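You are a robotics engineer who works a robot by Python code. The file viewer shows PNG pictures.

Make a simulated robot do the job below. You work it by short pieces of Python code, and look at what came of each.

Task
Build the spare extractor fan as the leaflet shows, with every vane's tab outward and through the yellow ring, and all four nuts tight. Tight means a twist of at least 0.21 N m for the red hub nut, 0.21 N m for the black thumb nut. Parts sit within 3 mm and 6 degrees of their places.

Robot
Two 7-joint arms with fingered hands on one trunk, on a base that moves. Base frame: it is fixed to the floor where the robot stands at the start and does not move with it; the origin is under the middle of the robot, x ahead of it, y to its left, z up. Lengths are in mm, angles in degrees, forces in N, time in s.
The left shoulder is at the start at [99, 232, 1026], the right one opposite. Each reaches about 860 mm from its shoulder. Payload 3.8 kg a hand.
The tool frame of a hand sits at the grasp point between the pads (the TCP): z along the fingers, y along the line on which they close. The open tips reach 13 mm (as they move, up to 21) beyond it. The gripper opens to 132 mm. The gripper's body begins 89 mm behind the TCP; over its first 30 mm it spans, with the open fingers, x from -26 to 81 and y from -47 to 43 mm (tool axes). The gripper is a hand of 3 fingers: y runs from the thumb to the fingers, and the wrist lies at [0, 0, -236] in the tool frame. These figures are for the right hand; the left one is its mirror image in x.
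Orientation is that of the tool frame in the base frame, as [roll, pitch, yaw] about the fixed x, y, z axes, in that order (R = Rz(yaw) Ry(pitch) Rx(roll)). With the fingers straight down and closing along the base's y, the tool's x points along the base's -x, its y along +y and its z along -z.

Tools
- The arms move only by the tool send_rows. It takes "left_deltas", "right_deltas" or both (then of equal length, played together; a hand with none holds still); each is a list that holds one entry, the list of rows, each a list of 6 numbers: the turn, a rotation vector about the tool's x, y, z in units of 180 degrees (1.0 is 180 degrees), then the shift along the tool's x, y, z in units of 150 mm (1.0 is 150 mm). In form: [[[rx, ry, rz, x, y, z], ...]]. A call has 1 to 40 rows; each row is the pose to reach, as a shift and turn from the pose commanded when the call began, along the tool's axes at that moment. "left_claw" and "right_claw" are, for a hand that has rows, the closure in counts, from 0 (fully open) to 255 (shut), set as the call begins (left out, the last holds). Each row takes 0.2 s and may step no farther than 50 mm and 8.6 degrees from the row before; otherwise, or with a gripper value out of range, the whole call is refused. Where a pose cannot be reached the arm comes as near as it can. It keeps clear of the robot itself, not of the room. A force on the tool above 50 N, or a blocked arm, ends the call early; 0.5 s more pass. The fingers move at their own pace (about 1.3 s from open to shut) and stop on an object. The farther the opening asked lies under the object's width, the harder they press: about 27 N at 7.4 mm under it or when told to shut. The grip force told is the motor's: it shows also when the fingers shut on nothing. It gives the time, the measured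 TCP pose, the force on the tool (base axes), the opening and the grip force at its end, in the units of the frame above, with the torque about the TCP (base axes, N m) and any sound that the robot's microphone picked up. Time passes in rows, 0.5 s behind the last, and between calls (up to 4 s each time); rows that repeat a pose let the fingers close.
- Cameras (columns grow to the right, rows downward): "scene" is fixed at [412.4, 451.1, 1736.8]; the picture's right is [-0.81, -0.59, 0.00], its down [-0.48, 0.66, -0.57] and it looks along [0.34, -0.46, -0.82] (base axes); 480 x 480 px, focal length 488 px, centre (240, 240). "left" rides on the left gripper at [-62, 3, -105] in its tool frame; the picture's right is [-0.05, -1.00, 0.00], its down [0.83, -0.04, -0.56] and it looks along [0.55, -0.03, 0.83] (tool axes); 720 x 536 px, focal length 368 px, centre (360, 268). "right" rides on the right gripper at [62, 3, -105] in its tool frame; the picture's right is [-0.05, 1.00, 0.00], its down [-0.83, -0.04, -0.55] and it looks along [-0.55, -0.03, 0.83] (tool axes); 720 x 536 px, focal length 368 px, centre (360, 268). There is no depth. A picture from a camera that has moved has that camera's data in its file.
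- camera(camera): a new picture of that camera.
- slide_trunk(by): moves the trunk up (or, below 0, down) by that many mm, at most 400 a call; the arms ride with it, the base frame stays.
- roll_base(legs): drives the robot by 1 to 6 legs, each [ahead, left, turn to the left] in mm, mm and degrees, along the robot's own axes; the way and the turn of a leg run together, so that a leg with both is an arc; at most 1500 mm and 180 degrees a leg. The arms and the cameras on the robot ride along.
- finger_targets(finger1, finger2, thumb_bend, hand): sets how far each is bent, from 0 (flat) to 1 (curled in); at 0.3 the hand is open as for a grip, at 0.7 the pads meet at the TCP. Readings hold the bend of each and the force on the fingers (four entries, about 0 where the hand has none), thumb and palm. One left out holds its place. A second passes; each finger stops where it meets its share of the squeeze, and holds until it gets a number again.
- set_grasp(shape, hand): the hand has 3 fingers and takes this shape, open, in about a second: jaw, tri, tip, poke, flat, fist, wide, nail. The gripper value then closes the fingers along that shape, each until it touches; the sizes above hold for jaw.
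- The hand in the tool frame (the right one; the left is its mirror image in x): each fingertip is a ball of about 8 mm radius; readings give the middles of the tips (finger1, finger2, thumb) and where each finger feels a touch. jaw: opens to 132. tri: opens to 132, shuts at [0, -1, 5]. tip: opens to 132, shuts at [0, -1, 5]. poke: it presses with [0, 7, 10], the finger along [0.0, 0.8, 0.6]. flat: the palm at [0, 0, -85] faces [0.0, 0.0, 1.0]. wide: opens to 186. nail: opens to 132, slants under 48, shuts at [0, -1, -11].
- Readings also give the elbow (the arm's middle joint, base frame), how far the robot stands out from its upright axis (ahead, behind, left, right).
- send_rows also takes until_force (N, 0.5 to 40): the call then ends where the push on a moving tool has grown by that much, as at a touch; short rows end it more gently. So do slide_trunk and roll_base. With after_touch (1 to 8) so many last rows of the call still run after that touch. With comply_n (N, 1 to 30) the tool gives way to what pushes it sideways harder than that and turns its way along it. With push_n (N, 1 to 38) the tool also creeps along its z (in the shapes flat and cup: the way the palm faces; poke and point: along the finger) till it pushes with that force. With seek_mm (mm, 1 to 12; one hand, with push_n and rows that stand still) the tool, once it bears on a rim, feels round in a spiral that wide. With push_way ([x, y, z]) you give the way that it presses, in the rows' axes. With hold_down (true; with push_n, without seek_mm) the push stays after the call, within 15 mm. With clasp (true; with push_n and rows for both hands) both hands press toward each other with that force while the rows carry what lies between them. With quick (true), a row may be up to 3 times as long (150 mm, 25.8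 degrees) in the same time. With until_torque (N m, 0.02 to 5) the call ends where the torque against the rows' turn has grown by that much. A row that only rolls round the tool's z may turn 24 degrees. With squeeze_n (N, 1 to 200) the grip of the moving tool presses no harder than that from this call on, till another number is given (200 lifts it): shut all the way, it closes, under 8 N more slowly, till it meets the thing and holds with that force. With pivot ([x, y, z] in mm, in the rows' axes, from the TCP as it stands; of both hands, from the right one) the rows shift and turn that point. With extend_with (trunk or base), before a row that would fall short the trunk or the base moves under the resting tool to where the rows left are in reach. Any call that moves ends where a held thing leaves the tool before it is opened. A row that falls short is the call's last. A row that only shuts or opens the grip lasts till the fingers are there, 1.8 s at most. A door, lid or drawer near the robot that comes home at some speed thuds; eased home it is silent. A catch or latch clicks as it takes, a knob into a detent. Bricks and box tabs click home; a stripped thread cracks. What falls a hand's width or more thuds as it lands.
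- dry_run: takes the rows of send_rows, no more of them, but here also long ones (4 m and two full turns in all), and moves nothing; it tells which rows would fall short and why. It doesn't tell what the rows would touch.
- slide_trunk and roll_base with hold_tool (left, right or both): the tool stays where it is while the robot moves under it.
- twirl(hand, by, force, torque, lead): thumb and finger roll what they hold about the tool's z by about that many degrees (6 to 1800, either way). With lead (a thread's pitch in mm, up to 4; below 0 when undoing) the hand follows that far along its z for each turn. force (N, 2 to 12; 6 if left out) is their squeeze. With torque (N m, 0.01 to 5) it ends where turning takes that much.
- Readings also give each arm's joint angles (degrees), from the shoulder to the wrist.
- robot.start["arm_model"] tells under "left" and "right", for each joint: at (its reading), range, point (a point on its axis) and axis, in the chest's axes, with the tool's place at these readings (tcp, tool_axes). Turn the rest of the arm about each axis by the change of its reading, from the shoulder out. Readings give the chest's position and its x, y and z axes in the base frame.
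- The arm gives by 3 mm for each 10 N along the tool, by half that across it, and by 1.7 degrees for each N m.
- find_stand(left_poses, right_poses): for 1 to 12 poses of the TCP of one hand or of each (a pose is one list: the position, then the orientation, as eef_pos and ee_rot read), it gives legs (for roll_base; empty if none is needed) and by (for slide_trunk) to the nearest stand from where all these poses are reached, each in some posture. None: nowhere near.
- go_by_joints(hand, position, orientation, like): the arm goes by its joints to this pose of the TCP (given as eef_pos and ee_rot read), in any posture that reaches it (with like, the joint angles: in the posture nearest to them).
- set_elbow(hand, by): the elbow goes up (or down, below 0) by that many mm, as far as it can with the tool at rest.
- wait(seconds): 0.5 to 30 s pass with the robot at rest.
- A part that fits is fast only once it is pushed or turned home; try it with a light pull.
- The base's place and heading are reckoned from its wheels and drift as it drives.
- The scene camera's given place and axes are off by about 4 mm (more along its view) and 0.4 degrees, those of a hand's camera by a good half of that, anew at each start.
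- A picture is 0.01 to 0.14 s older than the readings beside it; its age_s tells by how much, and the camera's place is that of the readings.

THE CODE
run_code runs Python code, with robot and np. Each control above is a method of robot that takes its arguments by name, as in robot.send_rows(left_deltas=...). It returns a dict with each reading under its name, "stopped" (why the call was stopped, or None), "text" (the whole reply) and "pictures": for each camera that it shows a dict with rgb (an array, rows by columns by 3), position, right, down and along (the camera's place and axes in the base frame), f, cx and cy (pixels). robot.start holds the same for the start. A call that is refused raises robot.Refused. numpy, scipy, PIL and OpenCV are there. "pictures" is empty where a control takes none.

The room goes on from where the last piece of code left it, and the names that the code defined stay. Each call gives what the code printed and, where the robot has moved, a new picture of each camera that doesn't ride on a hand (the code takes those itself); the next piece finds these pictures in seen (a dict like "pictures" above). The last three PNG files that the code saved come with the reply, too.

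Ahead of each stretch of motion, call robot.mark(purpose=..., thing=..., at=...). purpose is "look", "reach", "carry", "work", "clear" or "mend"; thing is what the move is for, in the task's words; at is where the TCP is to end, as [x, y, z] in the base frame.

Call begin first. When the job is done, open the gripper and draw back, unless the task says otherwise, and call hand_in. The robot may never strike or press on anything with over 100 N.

Request:
begin()

```text
The code runs in /workdir/runs/start0.
clock: 0.0
left_eef_pos: [349.0, 128.2, 1098.6]
left_ee_rot: [-180.0, 0.1, 180.0]
left_wrist_force: [-0.5, -0.1, -1.2]
left_torque: [-0.01, 0.03, -0.03]
left_opening: 132.2
left_finger_force: 0.1
left_shape: jaw
left_bend: [0.3, 0.3, 0.3]
left_finger forces: [0.1, 0.0, 0.0, 0.0, 0.0, 0.0]
left_fingertips: [[-11.1, 74.0, 5.6], [11.5, 73.8, 4.2], [0.0, -74.4, 3.5]]
left_joint angles: [148.2, 66.4, -57.2, 108.2, -46.5, 115.2, 0.1]
left_elbow: [327.2, 392.7, 1191.3]
right_eef_pos: [347.1, -133.6, 1161.5]
right_ee_rot: [-179.9, 0.1, -180.0]
right_wrist_force: [-0.4, -0.5, -0.1]
right_torque: [-0.02, -0.02, -0.02]
right_opening: 131.8
right_finger_force: 0.0
right_shape: jaw
right_bend: [0.3, 0.3, 0.3]
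right_finger forces: [0.0, 0.0, 0.0, 0.1, 0.0, 0.1]
right_fingertips: [[11.8, 73.4, 4.7], [-11.9, 74.4, 4.6], [0.5, -75.7, 4.1]]
right_joint angles: [168.8, 67.4, -78.2, 96.7, 139.8, -115.2, -11.6]
right_elbow: [274.9, -382.8, 1250.4]
trunk travel left (down, up): [-311.0, 171.0]
robot x, y, heading: [-2.8, -2.0, 0.1]
stands out: [436.0, 287.0, 461.0, 452.0]
chest position: [53.5, -0.4, 1010.9]
chest axes: [[0.8492, 0.0, -0.5281], [0.0, 1.0, 0.0], [0.5281, 0.0, 0.8492]]
at 0 s; pictures: scene
```

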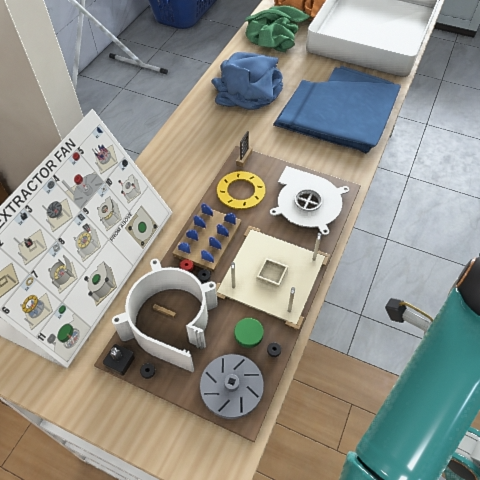

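```python
from PIL import Image
import cv2, json
print(robot.start.keys())
print(robot.start['arm_model'])
P={}
for c in ['scene','left','right']:
    r=robot.camera(camera=c)
    p=r['pictures'][c]
    P[c]=p
    print(c,{k:v for k,v in p.items() if k!='rgb'})
    im=Image.fromarray(p['rgb'])
    if c=='scene': im=im.resize((1440,1440),Image.LANCZOS)
    im.save(c+'.png')
```

```text
dict_keys(['stopped', 'text', 'clock', 'left_eef_pos', 'left_ee_rot', 'left_wrist_force', 'left_torque', 'left_opening', 'left_finger_force', 'left_shape', 'left_bend', 'left_finger forces', 'left_fingertips', 'left_joint angles', 'left_elbow', 'right_eef_pos', 'right_ee_rot', 'right_wrist_force', 'right_torque', 'right_opening', 'right_finger_force', 'right_shape', 'right_bend', 'right_finger forces', 'right_fingertips', 'right_joint angles', 'right_elbow', 'trunk travel left (down, up)', 'robot x, y, heading', 'stands out', 'chest position', 'chest axes', 'pictures', 'arm_model'])
{'left': {'at': [148.17, 66.45, -57.16, 108.2, -46.53, 115.16, 0.11], 'range': [[-66.0, 170.0], [-23.0, 147.0], [-147.0, 147.0], [2.0, 144.0], [-164.0, 164.0], [-115.0, 115.0], [-172.0, 172.0]], 'point': [[20.0, 173.9, 0.0], [30.8, 231.8, 36.0], [64.1, 285.9, 108.9], [138.0, 389.6, 297.6], [125.0, 312.0, 359.0], [79.2, 129.0, 432.0], [108.3, 128.9, 385.3]], 'axis': [[0.0, -0.9553, -0.2955], [-0.8496, -0.1559, 0.5039], [-0.3442, -0.5599, -0.7536], [0.9305, -0.3103, -0.1945], [0.2262, 0.9047, -0.3611], [0.8492, -0.0015, 0.5281], [-0.5281, 0.0011, 0.8492]], 'slides': [False, False, False, False, False, False, False], 'tcp': [204.1, 128.7, 231.3], 'tool_axes': [[-0.8492, -0.0004, -0.5281], [0.0002, 1.0, -0.0011], [0.5281, -0.0011, -0.8492]]}, 'right': {'at': [168.83, 67.44, -78.17, 96.69, 139.82, -115.17, -11.62],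 'range': [[-66.0, 170.0], [-23.0, 147.0], [-147.0, 147.0], [2.0, 144.0], [-164.0, 164.0], [-115.0, 115.0], [-172.0, 172.0]], 'point': [[20.0, -173.9, 0.0], [24.0, -231.0, 38.6], [35.9, -284.1, 118.5], [62.2, -383.5, 321.6], [59.1, -312.4, 391.4], [45.0, -133.1, 484.1], [74.1, -133.1, 437.4]], 'axis': [[0.0, -0.9553, 0.2955], [0.9811, -0.0572, -0.185], [0.1238, -0.5492, 0.8265], [-0.9908, -0.1148, 0.0721], [-0.0694, 0.8861, 0.4582], [0.8322, -0.2019, 0.5165], [0.5274, 0.0007, -0.8496]], 'slides': [False, False, False, False, False, False, False], 'tcp': [169.7, -132.9, 283.3], 'tool_axes': [[-0.8496, 0.0004, -0.5274], [0.0, 1.0, 0.0008], [0.5274, 0.0007, -0.8496]]}}
scene {'position': array([ 412.4,  451.1, 1736.8]), 'right': array([-0.8062, -0.5917,  0.    ]), 'down': array([-0.4846,  0.6603, -0.5738]), 'along': array([ 0.3395, -0.4626, -0.819 ]), 'f': 487.9, 'cx': 240.0, 'cy': 240.0, 'age_s': 0.052}
left {'position': array([ 411. ,  130.9, 1203.2]), 'right': array([ 0.0525, -0.9986,  0.0023]), 'down': array([-0.8316, -0.0425,  0.5537]), 'along': array([-0.5528, -0.031 , -0.8327]), 'f': 367.6, 'cx': 360.0, 'cy': 268.0, 'age_s': 0.04}
right {'position': array([ 286.1, -128.3, 1266.5]), 'right': array([5.270e-02, 9.986e-01, 4.000e-04]), 'down': array([ 0.8305, -0.044 ,  0.5552]), 'along': array([ 0.5545, -0.0289, -0.8317]), 'f': 367.6, 'cx': 360.0, 'cy': 268.0, 'age_s': 0.027}
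at 0 s; pictures: scene.png, left.png, right.png
```

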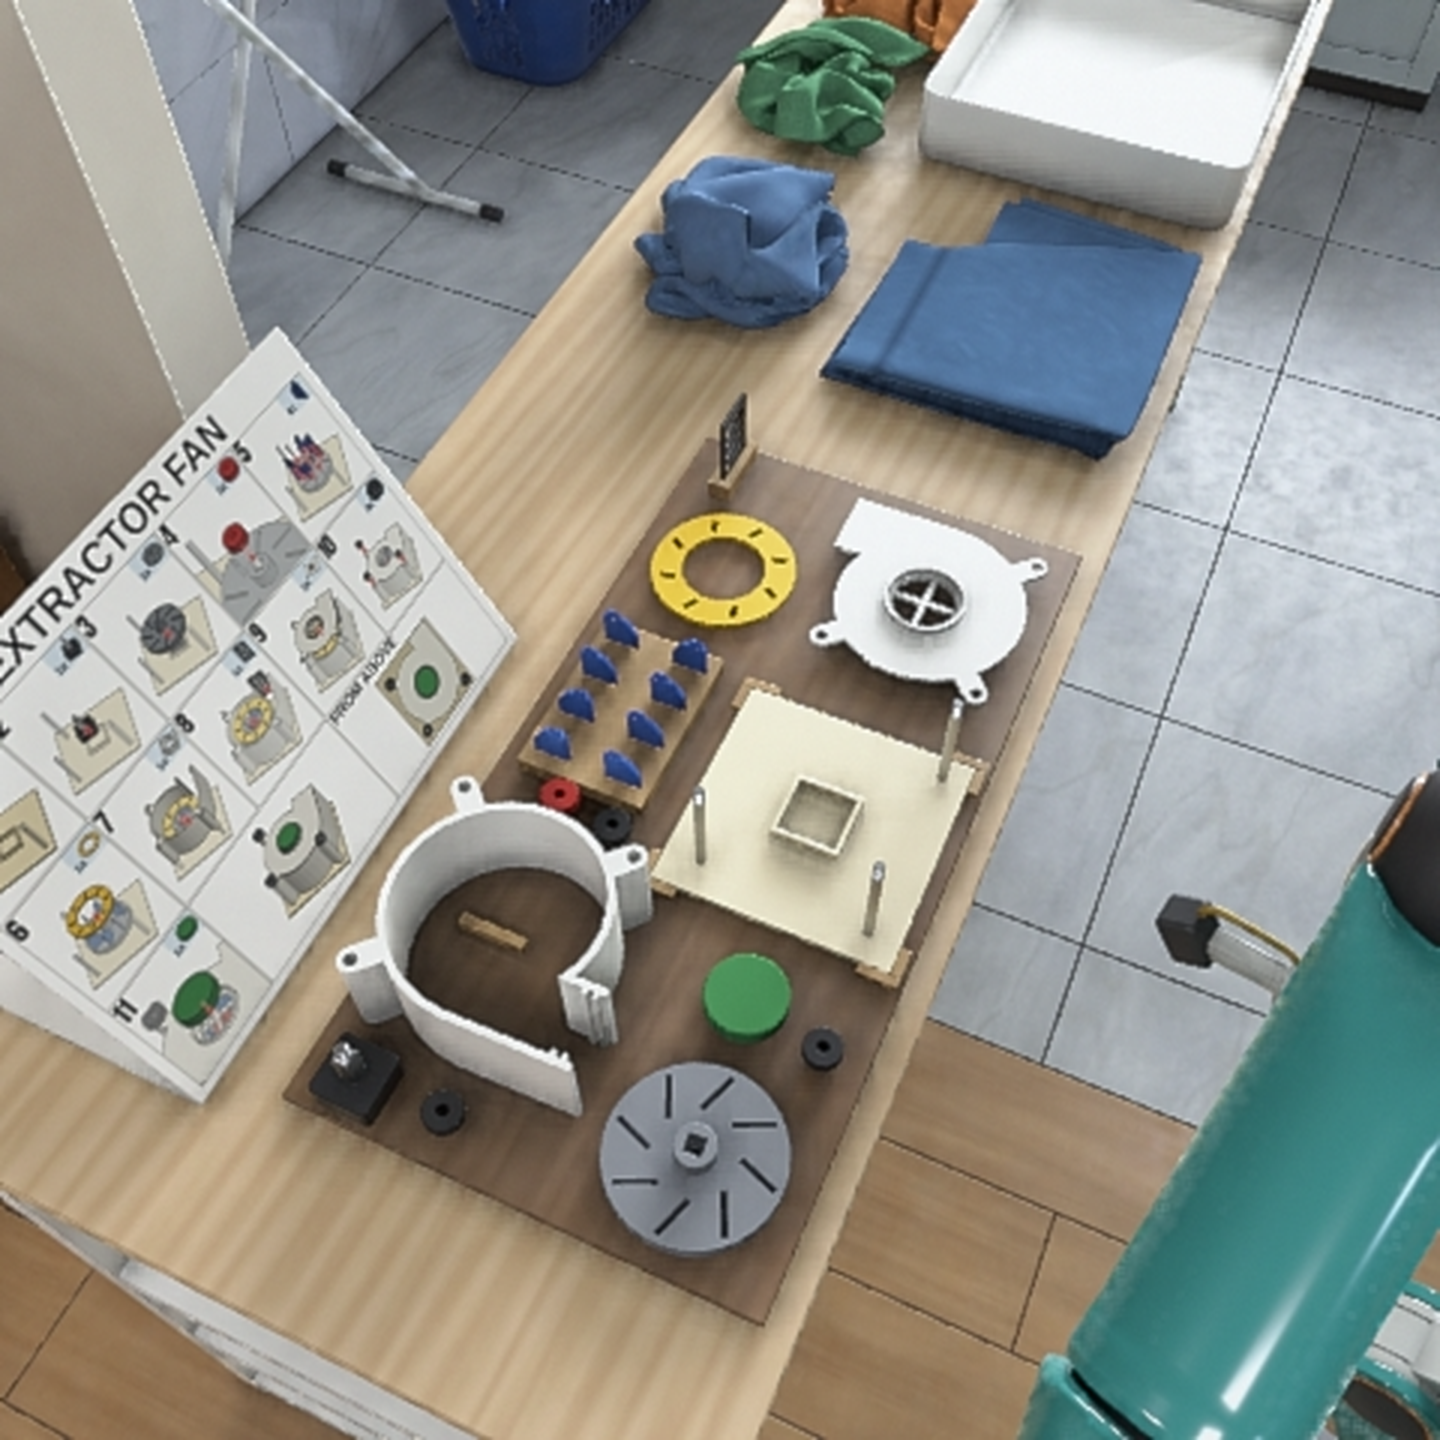

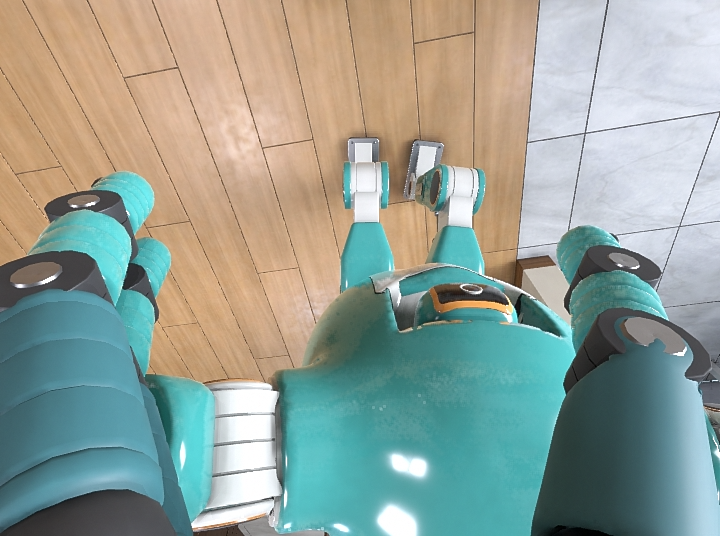

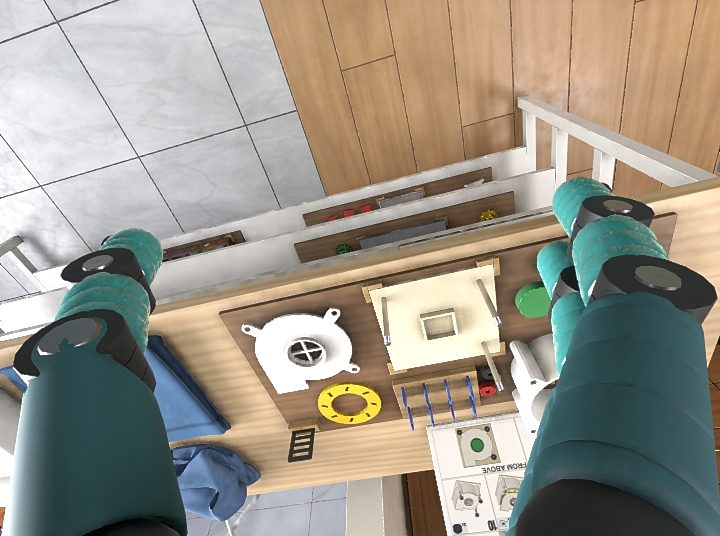

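```python
from scipy.spatial.transform import Rotation as Rot
def crop(p,x0,y0,x1,y1,s,name,rot=0,grid=False):
    rgb=p['rgb'] if isinstance(p,dict) else p
    im=Image.fromarray(rgb[y0:y1,x0:x1]).resize((int((x1-x0)*s),int((y1-y0)*s)),Image.BICUBIC)
    if grid:
        from PIL import ImageDraw
        d=ImageDraw.Draw(im)
        for x in range((x0//grid+1)*grid,x1,grid):
            X=(x-x0+0.5)*s; d.line([X,0,X,8],fill=(255,0,0)); d.text((X+2,8),str(x),fill=(255,0,0))
        for y in range((y0//grid+1)*grid,y1,grid):
            Y=(y-y0+0.5)*s; d.line([0,Y,8,Y],fill=(255,0,0)); d.text((10,Y-5),str(y),fill=(255,0,0))
    if rot: im=im.rotate(rot,expand=True,resample=Image.BICUBIC)
    im.save(name)
def ray(p,u,v):
    d=p['along']+p['right']*(u-p['cx'])/p['f']+p['down']*(v-p['cy'])/p['f']
    return d/np.linalg.norm(d)
def onz(p,u,v,z):
    d=ray(p,u,v); t=(z-p['position'][2])/d[2]; return p['position']+t*d
def proj(p,X):
    X=np.asarray(X,float)-p['position']; z=X@p['along']
    return np.stack([p['cx']+p['f']*(X@p['right'])/z,p['cy']+p['f']*(X@p['down'])/z],-1)
def tri(*obs):
    A=np.zeros((3,3));b=np.zeros(3)
    for p,u,v in obs:
        d=ray(p,u,v);M=np.eye(3)-np.outer(d,d);A+=M;b+=M@p['position']
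    X=np.linalg.solve(A,b)
    return X,[np.round(proj(p,X)-[u,v],1) for p,u,v in obs]
np.set_printoptions(precision=1,suppress=True)
S=P['scene'];R0=P['right']
# average scene
imgs=[robot.camera(camera='scene')['pictures']['scene']['rgb'].astype(float) for i in range(8)]
Sa=dict(S);Sa['rgb']=np.mean(imgs,0).astype(np.uint8)
print(np.std(imgs,0).mean())
crop(Sa,0,100,180,375,6,'a.png',rot=-48)
crop(R0,200,230,600,536,3.5,'b.png',grid=20)
crop(Sa,85,125,370,450,4.5,'c.png',grid=20)
```

```text
0.691352500229829
at 0 s; pictures: a.png, b.png, c.png
```

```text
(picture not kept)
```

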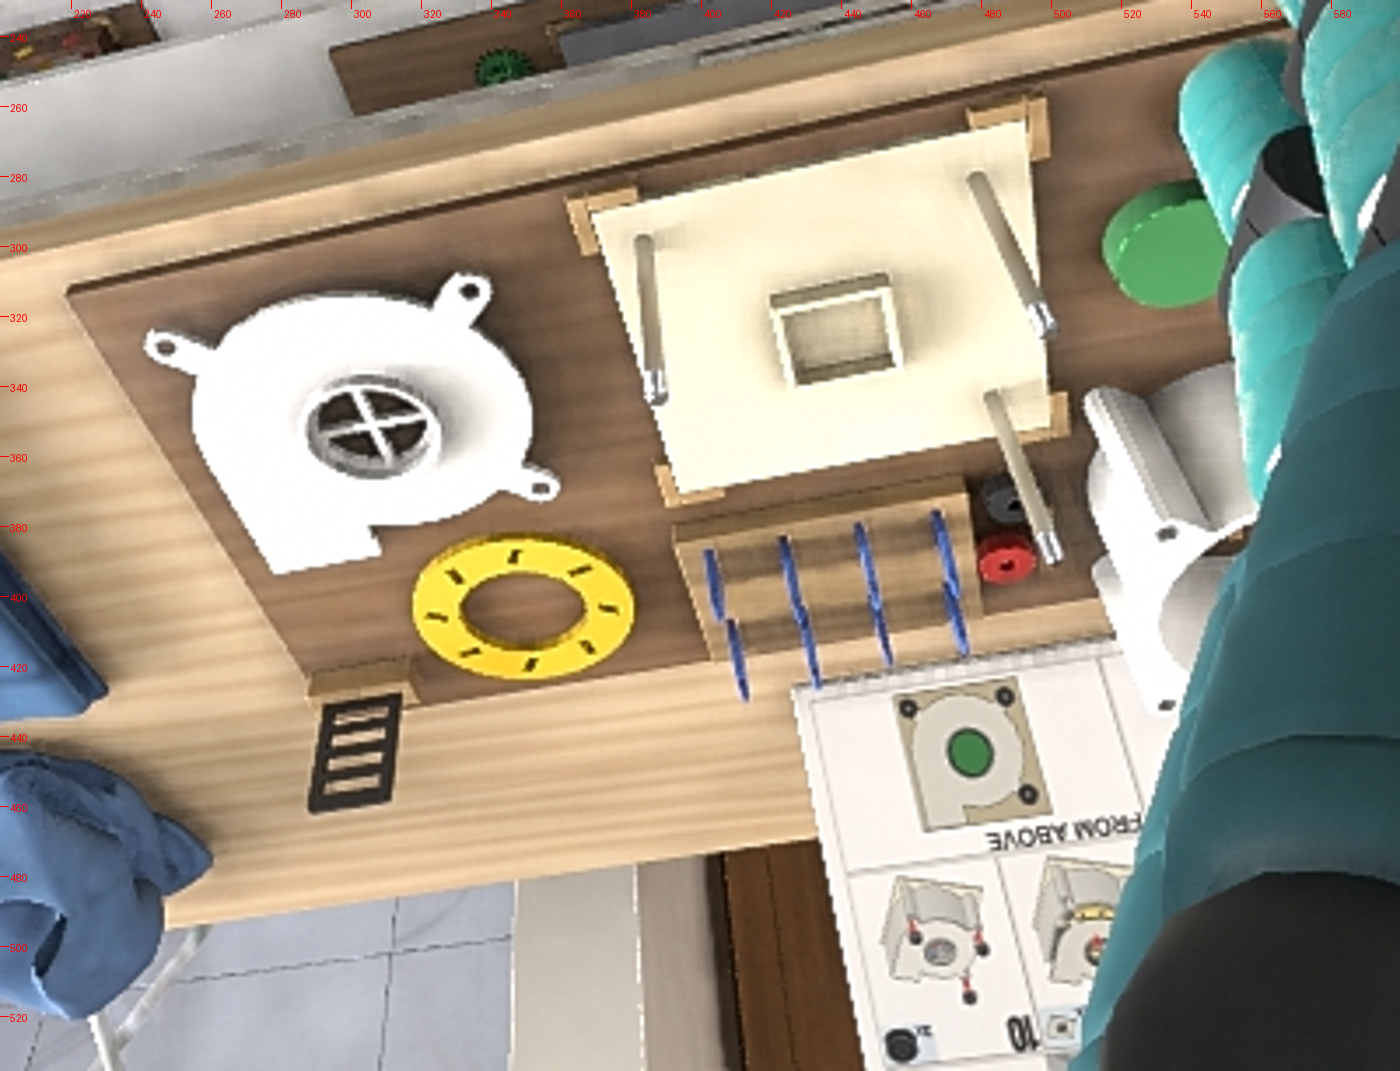

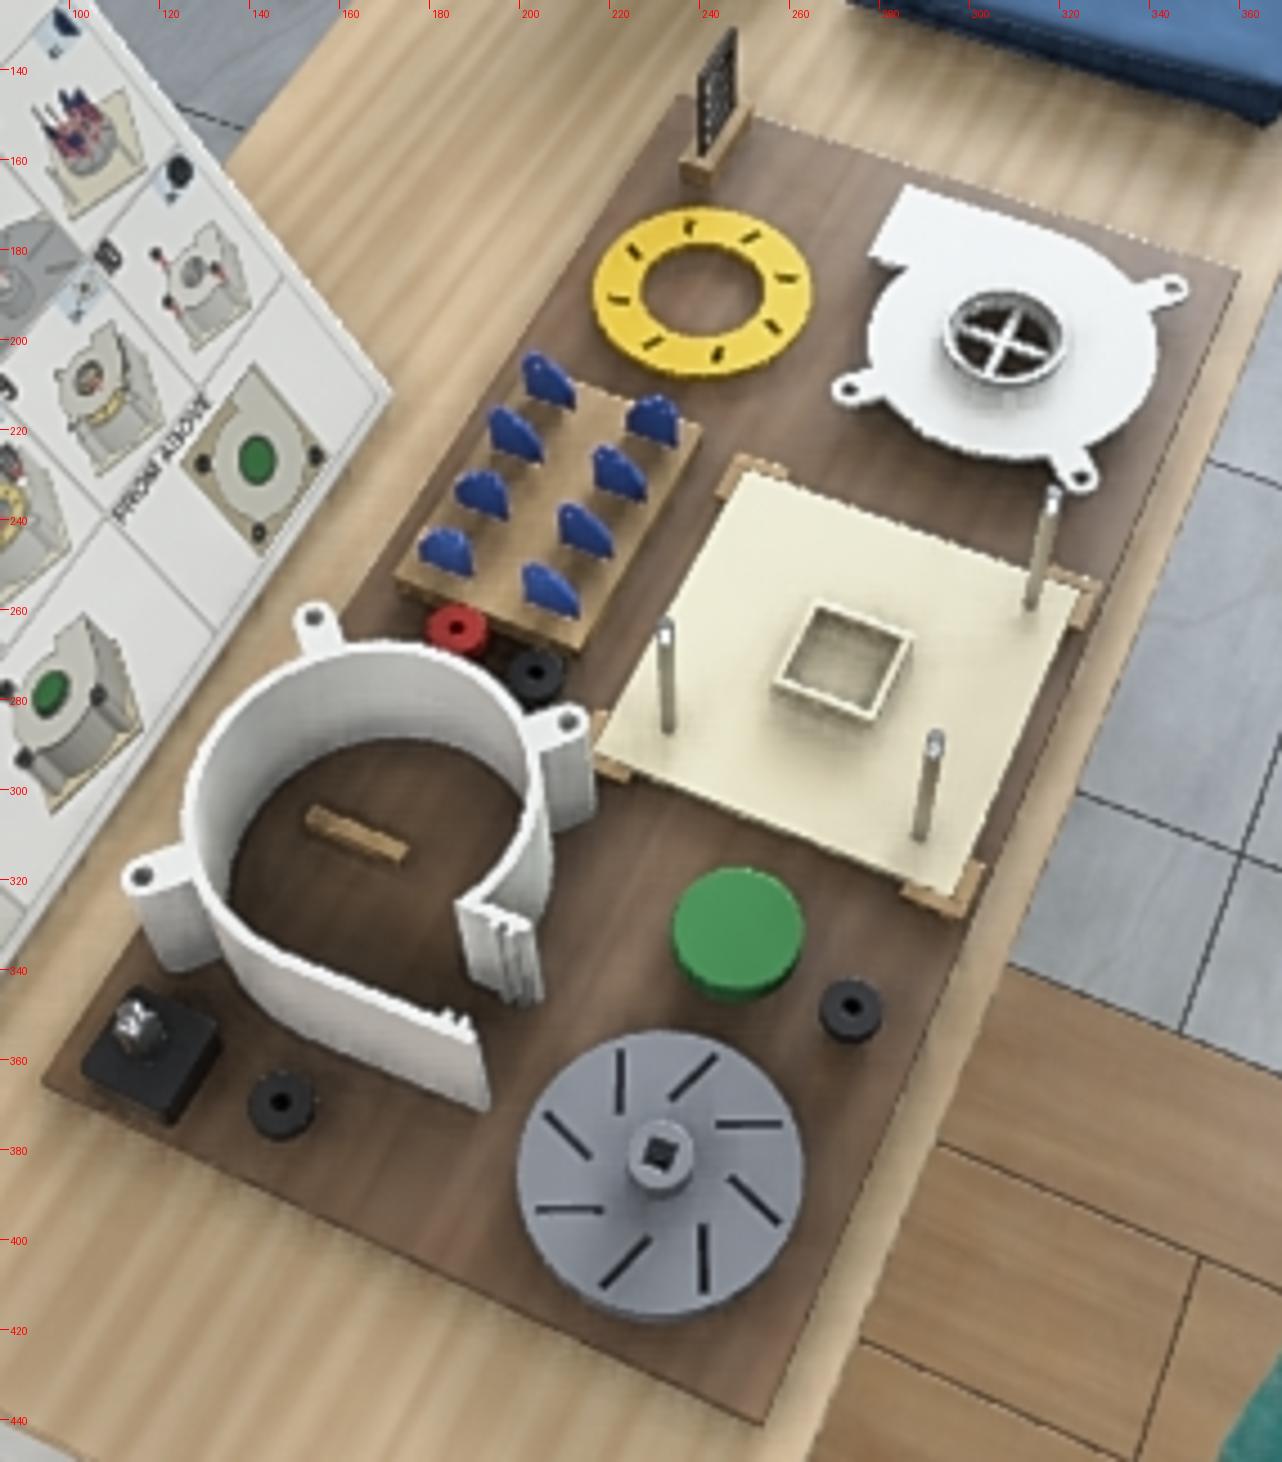

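```python
def sc(X,Y): return (S,X/4.5+85,Y/4.5+125)
def rc(X,Y): return (R0,X/3.5+200,Y/3.5+230)
pts={'covA':((1172,288),(165,347)),'covB':((1081,477),(470,291)),'covC':((848,389),(540,488)),'red':((457,627),(1007,566)),'blk':((535,673),(1012,503)),
'h1':((568,722),(1166,532)),'h2':((314,617),(1166,705)),'p1':((1053,492),(657,398)),'p2':((935,738),(1046,331)),'p3':((665,625),(1052,557)),
'c1':((1080,593),(592,213)),'c2':((951,895),(1025,122)),'c3':((748,473),(680,492)),'tray':((1240,272),(70,296)),'ring':((703,290),(524,607)),'cross':((1003,340),(375,425)),
'leaf':((392,392),(793,688)),'gr':((737,30),(309,810))}
for k,(a,b) in pts.items():
    print(k,*tri(sc(*a),rc(*b)))
```

```text
covA [ 665.  -319.9  851. ] [array([ 0. , -0.5]), array([ 0.5, -0.6])]
covB [ 641.  -184.3  849.9] [array([-0. , -0.5]), array([ 0.5, -0.7])]
covC [ 766.5 -162.4  849. ] [array([-0. , -0.5]), array([ 0.4, -0.5])]
red [836.   68.2 849.4] [array([-0.1, -0.5]), array([ 0.3, -0.6])]
blk [791.1  65.1 847.2] [array([-0.1, -0.6]), array([ 0.4, -0.7])]
h1 [737.3 103.3 910. ] [array([-0.1, -0.5]), array([ 0.4, -0.6])]
h2 [861.3 128.4 911. ] [array([-0.1, -0.5]), array([ 0.3, -0.6])]
p1 [ 625.5 -110.5  931.9] [array([-0. , -0.4]), array([ 0.3, -0.5])]
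p2 [601.1  26.3 929.9] [array([-0.2, -0.8]), array([ 0.6, -1.1])]
p3 [725.9  48.2 929. ] [array([-0.1, -0.6]), array([ 0.4, -0.7])]
c1 [ 608.8 -130.9  840.5] [array([-0.2, -0.9]), array([ 0.7, -1.1])]
c2 [573.4  41.9 839.7] [array([-0.3, -0.8]), array([ 0.6, -1.1])]
c3 [781.2 -94.4 840.7] [array([-0.1, -1. ]), array([ 0.7, -1.1])]
tray [ 643.5 -359.9  840.5] [array([ 0. , -0.2]), array([ 0.2, -0.2])]
ring [ 870.4 -177.9  839.8] [array([ 0. , -0.1]), array([ 0.1, -0.1])]
cross [ 718.2 -235.3  851.3] [array([ 0. , -0.2]), array([ 0.2, -0.3])]
leaf [964.7 -30.5 830.9] [array([0., 0.]), array([-0.,  0.])]
gr [ 929.  -289.4  912. ] [array([ 0.1, -0.4]), array([ 0.4, -0.5])]
at 0 s; pictures: none, as the robot has not moved
```

```python
import time
from PIL import ImageDraw
def ortho(p,z,c,half,s,name=None,ang=0.0,grid=10,ret=False,marks=()):
    # top view: image up = +X' , left = +Y' (frame turned by ang)
    hx,hy=(half,half) if np.isscalar(half) else half
    H=int(2*hx*s);W=int(2*hy*s)
    a=hx-(np.arange(H)+.5)/s; b=hy-(np.arange(W)+.5)/s
    A,B=np.meshgrid(a,b,indexing='ij'); ca,sa=np.cos(np.radians(ang)),np.sin(np.radians(ang))
    X=np.stack([c[0]+ca*A-sa*B,c[1]+sa*A+ca*B,np.full_like(A,z)],-1)
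    uv=proj(p,X)-0.5
    im=cv2.remap(p['rgb'],uv[...,0].astype(np.float32),uv[...,1].astype(np.float32),cv2.INTER_CUBIC)
    if ret: return im
    I=Image.fromarray(im);d=ImageDraw.Draw(I)
    if grid:
        ox,oy=(c[0],c[1]) if ang==0 else (0,0)
        for x in range(int((ox-hx)//grid+1)*grid,int(ox+hx)+1,grid):
            Y=(ox+hx-x)*s; d.line([0,Y,8,Y],fill=(255,0,0)); d.text((10,Y-5),str(x),fill=(255,0,0))
        for y in range(int((oy-hy)//grid+1)*grid,int(oy+hy)+1,grid):
            Xx=(oy+hy-y)*s; d.line([Xx,0,Xx,8],fill=(255,0,0)); d.text((Xx-8,9),str(y),fill=(255,0,0))
    for m in marks:
        dx,dy=m[0]-c[0],m[1]-c[1]; Y=(hx-(ca*dx+sa*dy))*s; Xx=(hy-(-sa*dx+ca*dy))*s
        d.line([Xx-6,Y,Xx+6,Y],fill=(255,0,255));d.line([Xx,Y-6,Xx,Y+6],fill=(255,0,255))
    if name: I.save(name)
    return I
ortho(Sa,838,(800,0),(330,440),2,'a.png',grid=50)
print(onz(*sc(765,1425),836),onz(*sc(42,1078),836),onz(*sc(1240,272),836),onz(*sc(680,95),836))
print('edge',onz(*sc(808,1455),830),onz(*sc(1280,420),830))
def D(x,y,z,yaw): return [x,y,z,180,0,yaw]
print(robot.find_stand(left_poses=[D(860,300,860,11),D(630,240,860,11),D(677,-27,900,11),D(836,68,850,11)],right_poses=[D(915,-280,920,191),D(870,-178,845,191),D(677,-27,900,191),D(850,40,880,191)]))
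```

```text
[510.  273.8 836. ] [838.3 341.6 836. ] [ 644.5 -363.5  836. ] [ 970.7 -292.5  836. ]
edge [490.8 271.8 830. ] [ 580.5 -290.4  830. ]
{'stopped': None, 'text': 'legs: [[375.0, 0.0, 0.0], [0.0, 0.0, 15.0]]\nby: 0.0', 'legs': [[375.0, 0.0, 0.0], [0.0, 0.0, 15.0]], 'by': 0.0, 'pictures': {}}
at 0 s; pictures: scene, a.png
```

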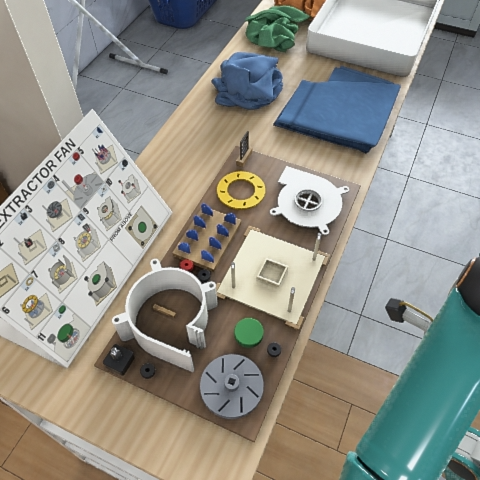

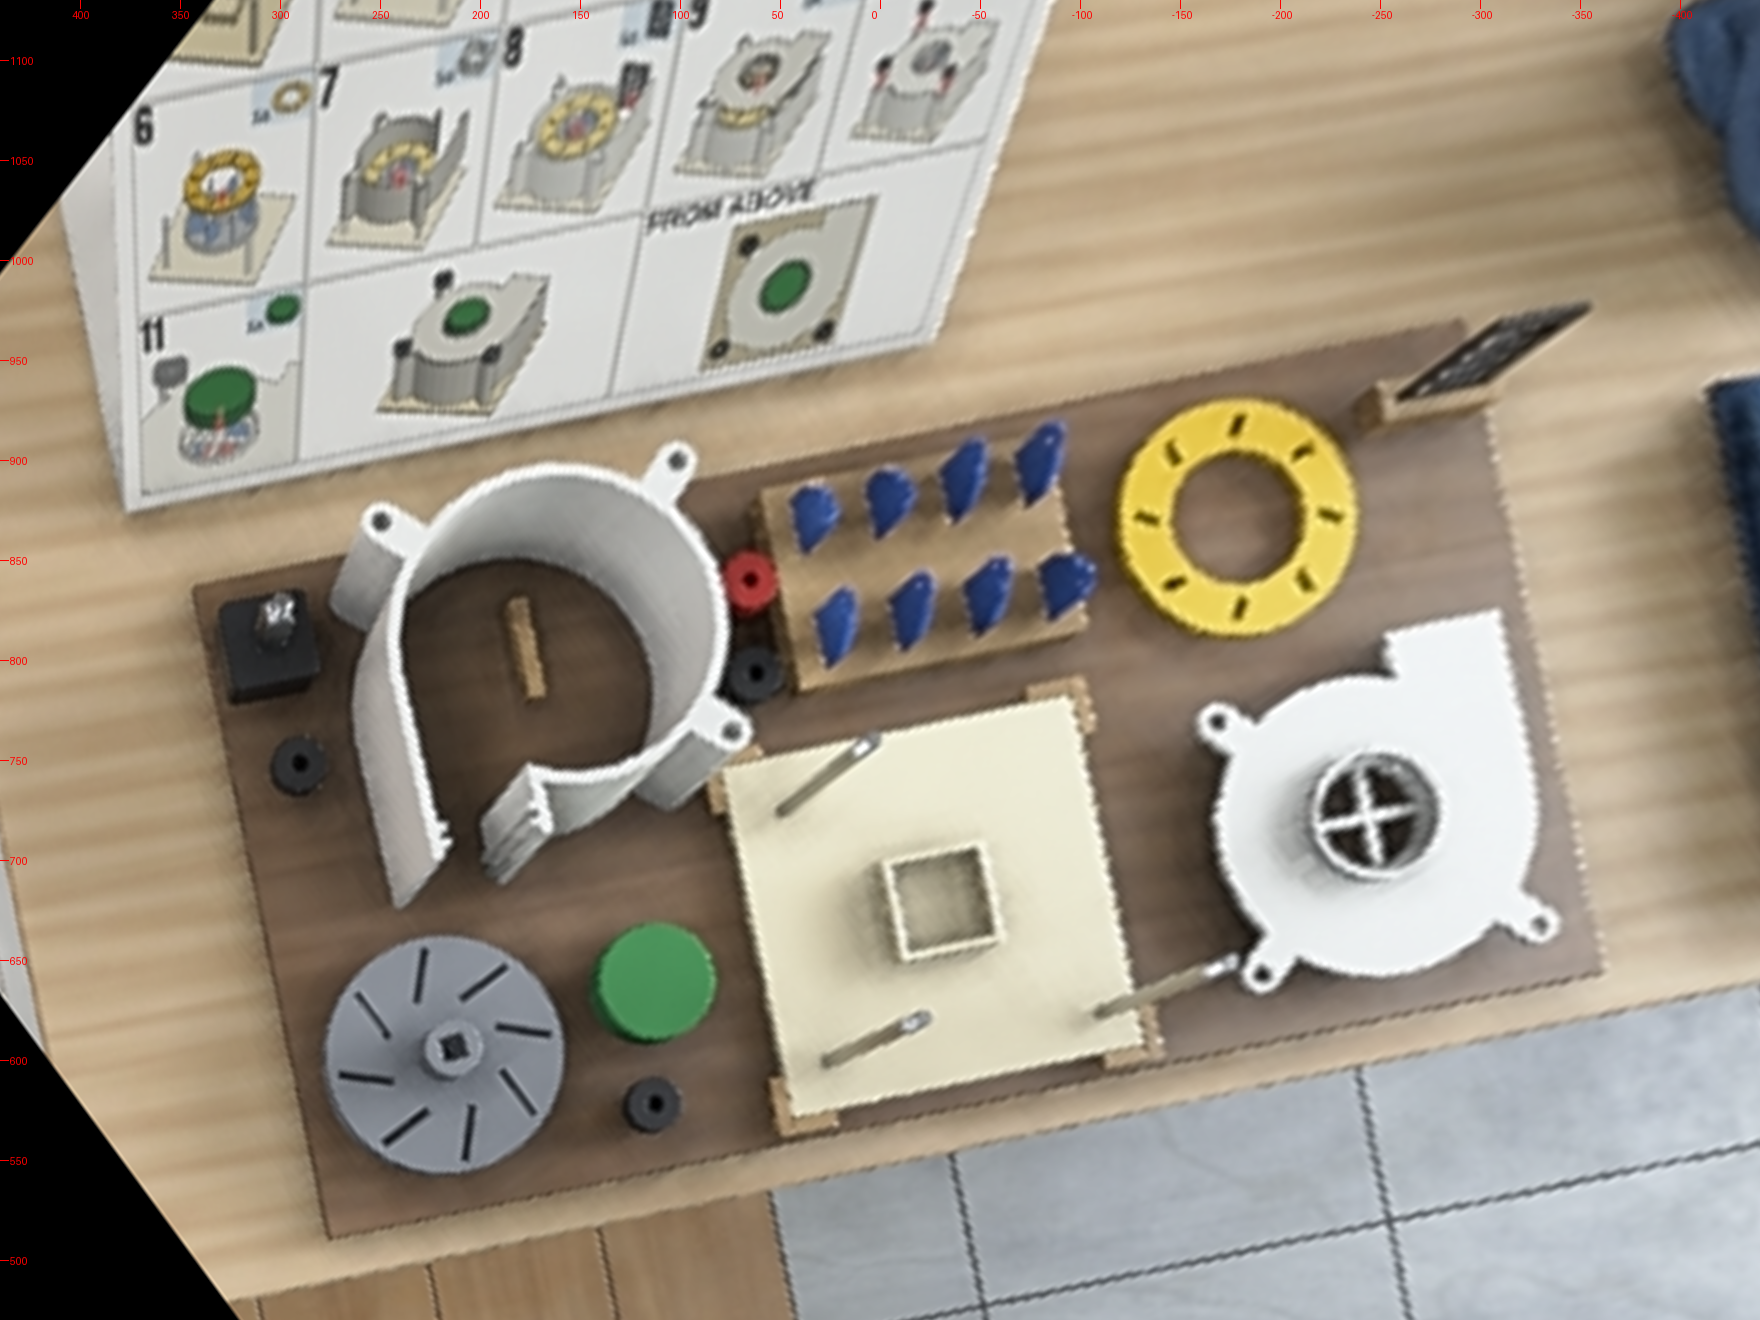

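```python
L0=P['left']
for n,(u,v) in dict(foot1=(364,138),foot1b=(364,162),foot2=(428,140),knee=(365,165),kneec=(365,185),knee2=(460,168),chest=(450,266)).items():
    print(n,[onz(L0,u,v,z) for z in (0,300,450,800)])
for n,(u,v) in dict(shelfa=(400,178),shelfb=(400,212),leg=(520,100),edge=(400,245),edge2=(400,256)).items():
    print(n,[onz(R0,u,v,z) for z in (0,150,300,450,600,800,830)])
crop(L0,280,100,600,380,4,'a.png',grid=20)
crop(R0,280,60,720,300,3,'b.png',grid=20)
AM=robot.start['arm_model']
def fk(hand,q,full=False):
    m=AM[hand];R=np.eye(3);t=np.zeros(3);pts=[];axs=[]
    for i in range(7):
        a=np.array(m['axis'][i]);a=a/np.linalg.norm(a);p=np.array(m['point'][i])
        pts.append(R@p+t);axs.append(R@a)
        Ri=Rot.from_rotvec(a*np.radians(q[i]-m['at'][i])).as_matrix()
        t=R@(p-Ri@p)+t;R=R@Ri
    T=np.array(m['tool_axes']).T
    if full: return R@np.array(m['tcp'])+t,R@T,np.array(pts),np.array(axs)
    return R@np.array(m['tcp'])+t,R@T
C=np.array(robot.start['chest axes']).T;c0=np.array(robot.start['chest position'])
for h in ('left','right'):
    p,R,pts,ax=fk(h,AM[h]['at'],True);print(C@p+c0,np.round(C@R,2)); print(pts@C.T+c0)
```

```text
foot1 [array([109. ,  99.5,   0. ]), array([184.3, 107.3, 300. ]), array([222. , 111.2, 450. ]), array([309.8, 120.4, 800. ])]
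foot1b [array([32.2, 95. ,  0. ]), array([126.6, 103.9, 300. ]), array([173.9, 108.4, 450. ]), array([284.1, 118.9, 800. ])]
foot2 [array([ 113.4, -104.9,    0. ]), array([187.6, -46.1, 300. ]), array([224.7, -16.7, 450. ]), array([311.3,  51.9, 800. ])]
knee [array([22.4, 91.1,  0. ]), array([119.3, 101. , 300. ]), array([167.7, 106. , 450. ]), array([280.8, 117.6, 800. ])]
kneec [array([-46.7,  86.9,   0. ]), array([ 67.4,  97.9, 300. ]), array([124.5, 103.4, 450. ]), array([257.6, 116.2, 800. ])]
knee2 [array([  28.6, -225.5,    0. ]), array([ 124. , -136.6,  300. ]), array([171.6, -92.2, 450. ]), array([282.9,  11.5, 800. ])]
chest [array([-360.4, -265.7,    0. ]), array([-168. , -166.8,  300. ]), array([ -71.9, -117.3,  450. ]), array([152.5,  -2. , 800. ])]
shelfa [array([753.3,  -9.8,   0. ]), array([697.9, -23.8, 150. ]), array([642.6, -37.9, 300. ]), array([587.3, -51.9, 450. ]), array([531.9, -65.9, 600. ]), array([458.2, -84.7, 800. ]), array([447.1, -87.5, 830. ])]
shelfb [array([885.6,  -8.8,   0. ]), array([814.6, -22.9, 150. ]), array([743.6, -37.1, 300. ]), array([672.6, -51.2, 450. ]), array([601.6, -65.4, 600. ]), array([506.9, -84.3, 800. ]), array([492.7, -87.1, 830. ])]
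leg [array([517. , 368.7,   0. ]), array([489.7, 309.8, 150. ]), array([462.3, 251. , 300. ]), array([435. , 192.1, 450. ]), array([407.6, 133.2, 600. ]), array([371.2,  54.8, 800. ]), array([365.7,  43. , 830. ])]
edge [array([1029.1,   -7.7,    0. ]), array([941.1, -22. , 150. ]), array([853.1, -36.3, 300. ]), array([765.1, -50.5, 450. ]), array([677.1, -64.8, 600. ]), array([559.8, -83.9, 800. ]), array([542.2, -86.7, 830. ])]
edge2 [array([1080.7,   -7.3,    0. ]), array([986.6, -21.6, 150. ]), array([892.4, -35.9, 300. ]), array([798.3, -50.3, 450. ]), array([704.2, -64.6, 600. ]), array([578.8, -83.7, 800. ]), array([559.9, -86.6, 830. ])]
[ 349.   128.3 1099.5] [[-1. -0. -0.]
 [-0.  1. -0.]
 [-0. -0. -1.]]
[[  70.5  173.5 1000.3]
 [  98.7  231.4 1025.2]
 [ 165.4  285.5 1069.5]
 [ 327.9  389.2 1190.7]
 [ 349.2  311.6 1249.8]
 [ 348.9  128.6 1335.9]
 [ 348.9  128.5 1280.9]]
[ 347.2 -133.3 1161.9] [[-1.  0. -0.]
 [ 0.  1.  0.]
 [ 0.  0. -1.]]
[[  70.5 -174.3 1000.3]
 [  94.3 -231.4 1031. ]
 [ 146.6 -284.5 1092.6]
 [ 276.2 -383.9 1251.2]
 [ 310.4 -312.8 1312.1]
 [ 347.4 -133.5 1398.2]
 [ 347.4 -133.5 1343.2]]
at 0 s; pictures: a.png, b.png
```

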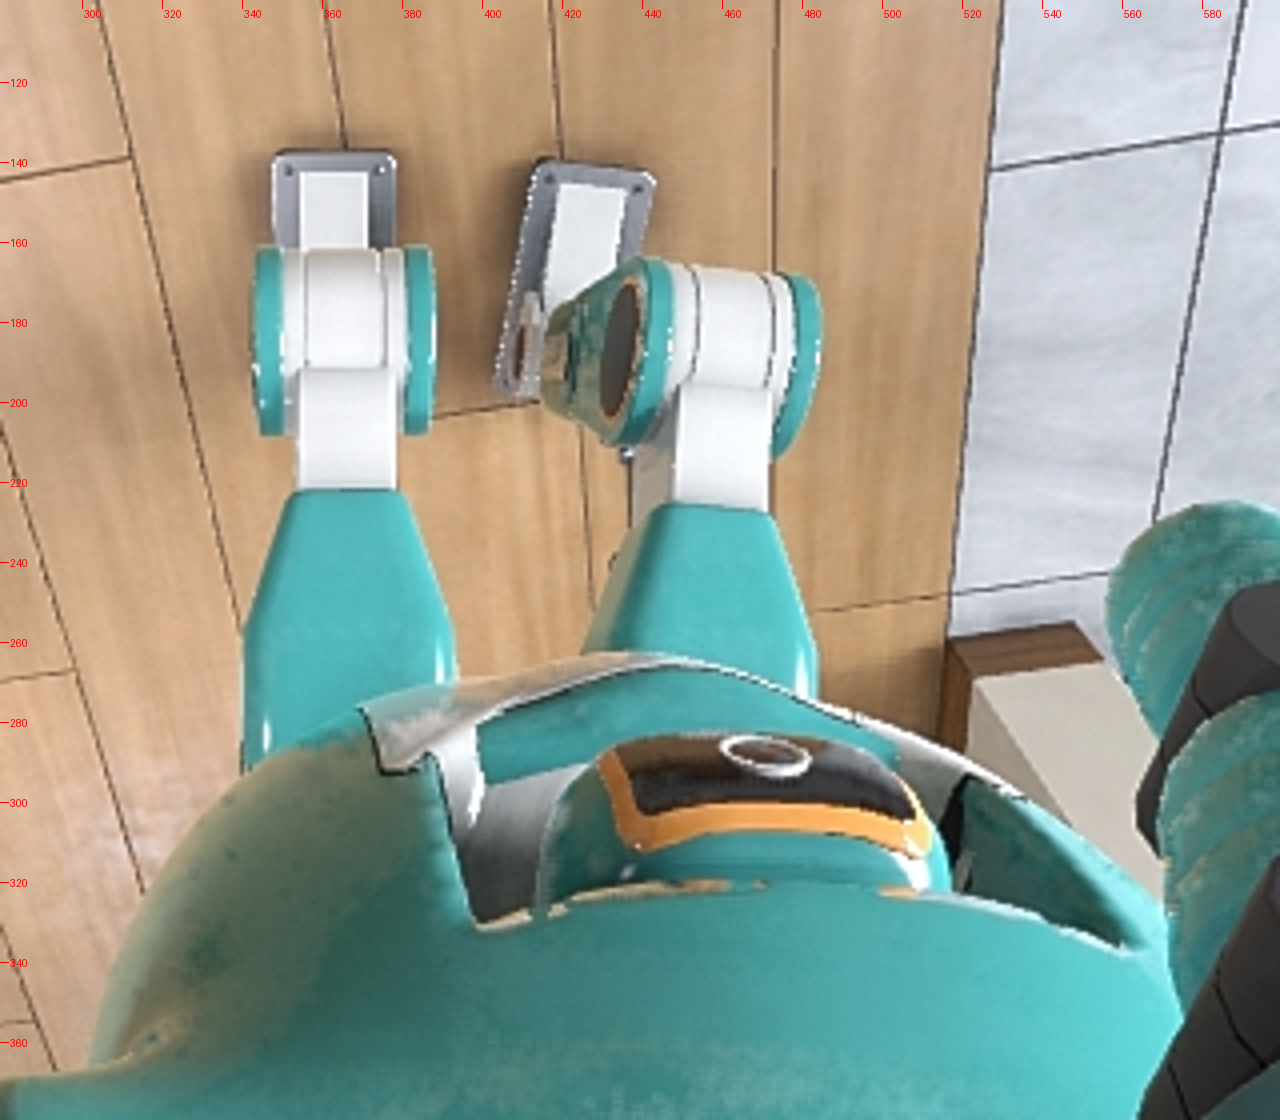

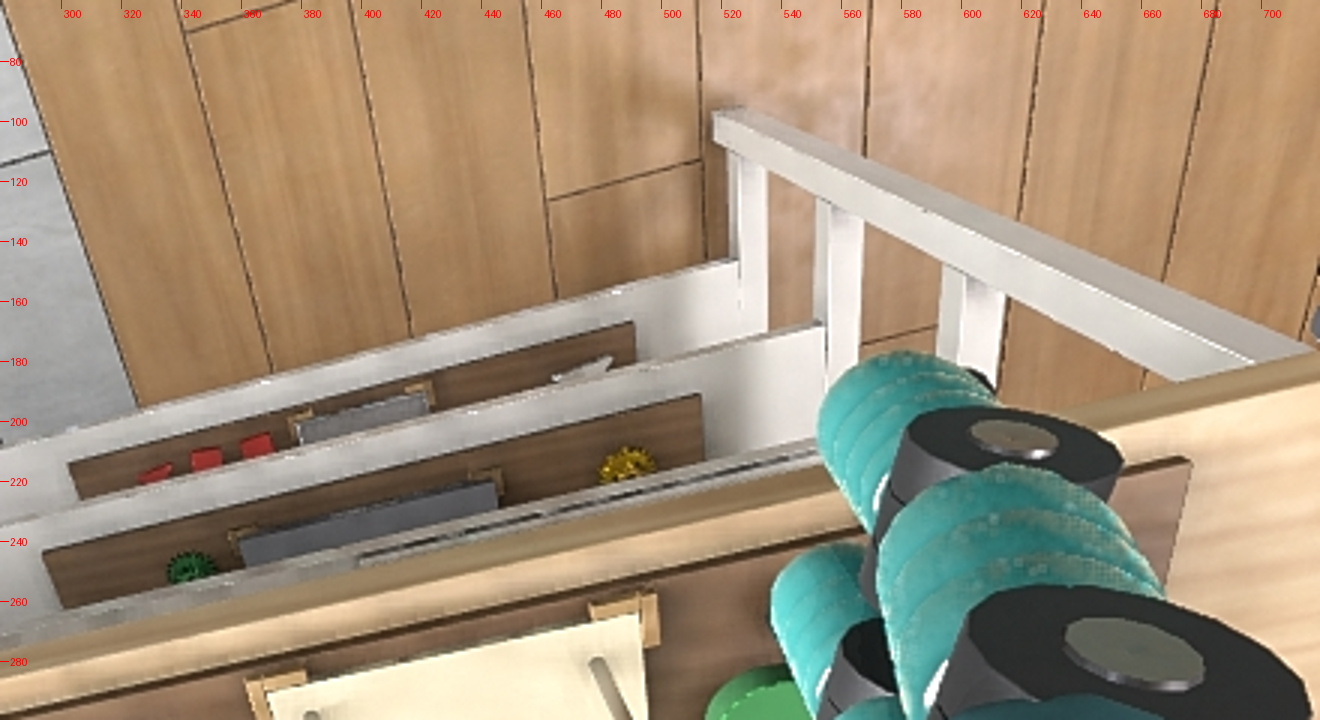

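```python
from scipy.optimize import least_squares
def Rdown(yaw): return Rot.from_euler('xyz',[180,0,yaw],degrees=True).as_matrix()
def ik(hand,p,R,q0,C,c0):
    pc=C.T@(np.array(p)-c0);Rc=C.T@R
    rg=np.array(AM[hand]['range'],float);q=np.clip(np.array(q0,float),rg[:,0]+1,rg[:,1]-1)
    mid=rg.mean(1);hw=(rg[:,1]-rg[:,0])/2
    for it in range(80):
        pp,RR,pts,ax=fk(hand,q,True)
        e=np.r_[(pc-pp)/300,Rot.from_matrix(Rc@RR.T).as_rotvec()]
        J=np.vstack([np.cross(ax,pp-pts).T/300,ax.T])
        Jp=J.T@np.linalg.inv(J@J.T+1e-4*np.eye(6))
        u=(q-mid)/hw
        dq=Jp@e+(np.eye(7)-Jp@J)@(-0.6*u**5)*(it<65)
        n=np.abs(dq).max()
        if n>0.3:dq*=0.3/n
        q=np.clip(q+np.degrees(dq),rg[:,0],rg[:,1])
    return q,np.linalg.norm(e)*300,np.minimum(q-rg[:,0],rg[:,1]-q)[:6].min()
def chest_at(x,y,h):
    Rz=Rot.from_euler('z',h,degrees=True).as_matrix()
    return Rz@C,Rz@(c0-[-2.8,-2,0])+[x,y,0]
qL=robot.start['left_joint angles'];qR=robot.start['right_joint angles']
TL=dict(motor=(805,305,860,-80),motorup=(805,305,1000,-80),imp=(603,217,855,-80),impup=(603,217,990,-80),ctr=(678,-27,865,-80),ctrup=(678,-27,1040,-80),red=(836,68,845,-80),nut=(575,115,845,-80),p2=(601,26,960,-80))
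TR=dict(gr=(915,-280,900,100),grup=(915,-280,1020,100),ring=(870,-178,845,100),v=(855,40,880,100),vup=(855,40,980,100),ctr=(678,-27,890,100),ctrup=(678,-27,1030,100),p1=(625,-110,960,100))
for x in (200,250,300):
    y=-27-(678-x)*np.tan(np.radians(10))+15
    Cc,cc=chest_at(x,y,10);print(x,y)
    for h,T,q0 in (('left',TL,qL),('right',TR,qR)):
        for k,t in T.items():
            q,e,m=ik(h,t[:3],Rdown(t[3]),q0,Cc,cc);print('  ',h,k,q.round(0),round(e,1),round(m))
```

```text
200 -96.28429677864627
   left motor [127.  62. -89.  59. -76.  91.  24.] 0.0 24
   left motorup [142.  55. -95.  39. -71. 105.  15.] 0.0 10
   left imp [121.  86. -77. 121. -76.  88.  63.] 0.0 23
   left impup [139.  85. -75. 110. -63. 104.  60.] 0.0 11
   left ctr [135.  42. -84.  95. -73.  86.  81.] 0.0 29
   left ctrup [152.  41. -81.  78. -60. 102.  73.] 0.0 13
   left red [131.  35. -89.  51. -74.  89.  44.] 0.0 26
   left nut [126.  73. -79. 129. -76.  86.  84.] 0.0 15
   left p2 [142.  57. -76. 111. -62.  94.  87.] 0.0 21
   right gr [127.  60. -82.  51. 100. -98.  19.] 0.0 17
   right grup [ 140.   48.  -82.   21.   95. -112.    5.] 0.0 3
   right ring [124.  57. -81.  68. 100. -91.  39.] 0.0 24
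   right v [136.   4. -64.   2.  80. -98.  22.] 4.5 0
   right vup [ 143.   12.  -77.    8.   96. -107.   28.] 28.5 6
   right ctr [134.  48. -79.  99. 107. -91.  80.] 0.0 24
   right ctrup [ 147.   46.  -75.   84.  117. -104.   74.] 0.0 11
   right p1 [139.  63. -73. 114. 117. -97.  85.] 0.0 18
250 -87.46794774322301
   left motor [126.  71. -87.  78. -76.  90.  34.] 0.0 25
   left motorup [143.  67. -91.  64. -70. 104.  28.] 0.0 11
   left imp [118.  91. -72. 132. -74.  89.  69.] 0.0 12
   left impup [137.  89. -69. 120. -58. 105.  67.] 0.0 10
   left ctr [135.  44. -82. 106. -73.  85.  91.] 0.0 30
   left ctrup [152.  44. -76.  89. -58. 101.  83.] 0.0 14
   left red [131.  43. -88.  72. -75.  87.  56.] 0.0 28
   left nut [126.  74. -76. 139. -75.  85.  93.] 0.0 5
   left p2 [143.  57. -72. 120. -60.  93.  96.] 0.0 22
   right gr [127.  71. -82.  72. 103. -96.  30.] 0.0 19
   right grup [ 142.   66.  -87.   57.  106. -108.   23.] 0.0 7
   right ring [123.  64. -81.  85. 101. -90.  48.] 0.0 25
   right v [132.  29. -80.  53. 101. -95.  54.] 0.0 20
   right vup [ 142.   25.  -79.   38.  104. -105.   46.] 0.0 10
   right ctr [134.  50. -77. 109. 108. -90.  90.] 0.0 25
   right ctrup [ 147.   49.  -72.   95.  120. -103.   84.] 0.0 12
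   right p1 [139.  64. -69. 124. 121. -96.  93.] 0.0 19
300 -78.65159870779976
   left motor [124.  79. -84.  93. -77.  90.  41.] 0.0 25
   left motorup [142.  76. -87.  81. -69. 105.  37.] 0.0 10
   left imp [113.  95. -63. 142. -72.  89.  75.] 0.0 2
   left impup [134.  93. -61. 129. -53. 105.  73.] 0.0 10
   left ctr [136.  44. -80. 115. -73.  84. 100.] 0.0 29
   left ctrup [152.  45. -72.  98. -55. 101.  92.] 0.0 14
   left red [131.  48. -86.  87. -76.  86.  66.] 0.0 29
   left nut [126.  74. -72. 144. -73.  85. 102.] 29.6 0
   left p2 [143.  57. -68. 127. -56.  92. 105.] 0.0 17
   right gr [126.  80. -80.  88. 104. -96.  37.] 0.0 19
   right grup [ 142.   75.  -84.   75.  109. -109.   33.] 0.0 6
   right ring [123.  71. -80.  99. 101. -89.  56.] 0.0 26
   right v [133.  36. -80.  72. 103. -93.  66.] 0.0 22
   right vup [ 142.   34.  -79.   62.  109. -102.   61.] 0.0 13
   right ctr [135.  50. -75. 119. 110. -89.  99.] 0.0 25
   right ctrup [ 147.   50.  -68.  104.  124. -102.   93.] 0.0 13
   right p1 [140.  64. -64. 132. 125. -95. 103.] 0.0 12
at 0 s; pictures: none, as the robot has not moved
```

```python
robot.mark(purpose="reach",thing="motor",at=[805,305,900])
r=robot.slide_trunk(by=140,hold_tool='both')
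print(r['text'])
```

```text
clock: 2.8
left_eef_pos: [350.5, 129.5, 1099.0]
left_ee_rot: [-180.0, 0.0, 180.0]
left_wrist_force: [-0.5, -0.3, -0.4]
left_torque: [-0.03, -0.03, -0.02]
left_opening: 132.2
left_finger_force: 0.1
left_shape: jaw
left_bend: [0.3, 0.3, 0.3]
left_finger forces: [0.1, 0.0, 0.0, 0.0, 0.1, 0.0]
left_fingertips: [[-11.1, 74.0, 5.6], [11.5, 73.8, 4.2], [0.0, -74.4, 3.5]]
left_joint angles: [118.6, 67.5, -69.0, 121.7, -61.8, 94.7, -7.0]
left_elbow: [286.5, 417.5, 1298.7]
right_eef_pos: [347.4, -133.0, 1161.2]
right_ee_rot: [180.0, 0.0, -180.0]
right_wrist_force: [0.0, 0.2, 0.2]
right_torque: [-0.02, 0.0, -0.01]
right_opening: 131.8
right_finger_force: 0.1
right_shape: jaw
right_bend: [0.3, 0.3, 0.3]
right_finger forces: [0.0, 0.1, 0.0, 0.0, 0.0, 0.0]
right_fingertips: [[11.8, 73.4, 4.7], [-11.9, 74.4, 4.6], [0.5, -75.7, 4.1]]
right_joint angles: [141.8, 70.2, -88.9, 115.2, 129.8, -91.3, -17.0]
right_elbow: [240.2, -408.8, 1371.4]
trunk travel left (down, up): [-451.0, 31.0]
robot x, y, heading: [-2.8, -2.0, 0.1]
stands out: [437.0, 280.0, 481.0, 478.0]
chest position: [8.5, -0.7, 1153.9]
chest axes: [[0.9653, 0.0, -0.261], [0.0, 1.0, 0.0], [0.261, 0.0, 0.9653]]
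at 3 s; pictures: scene
```

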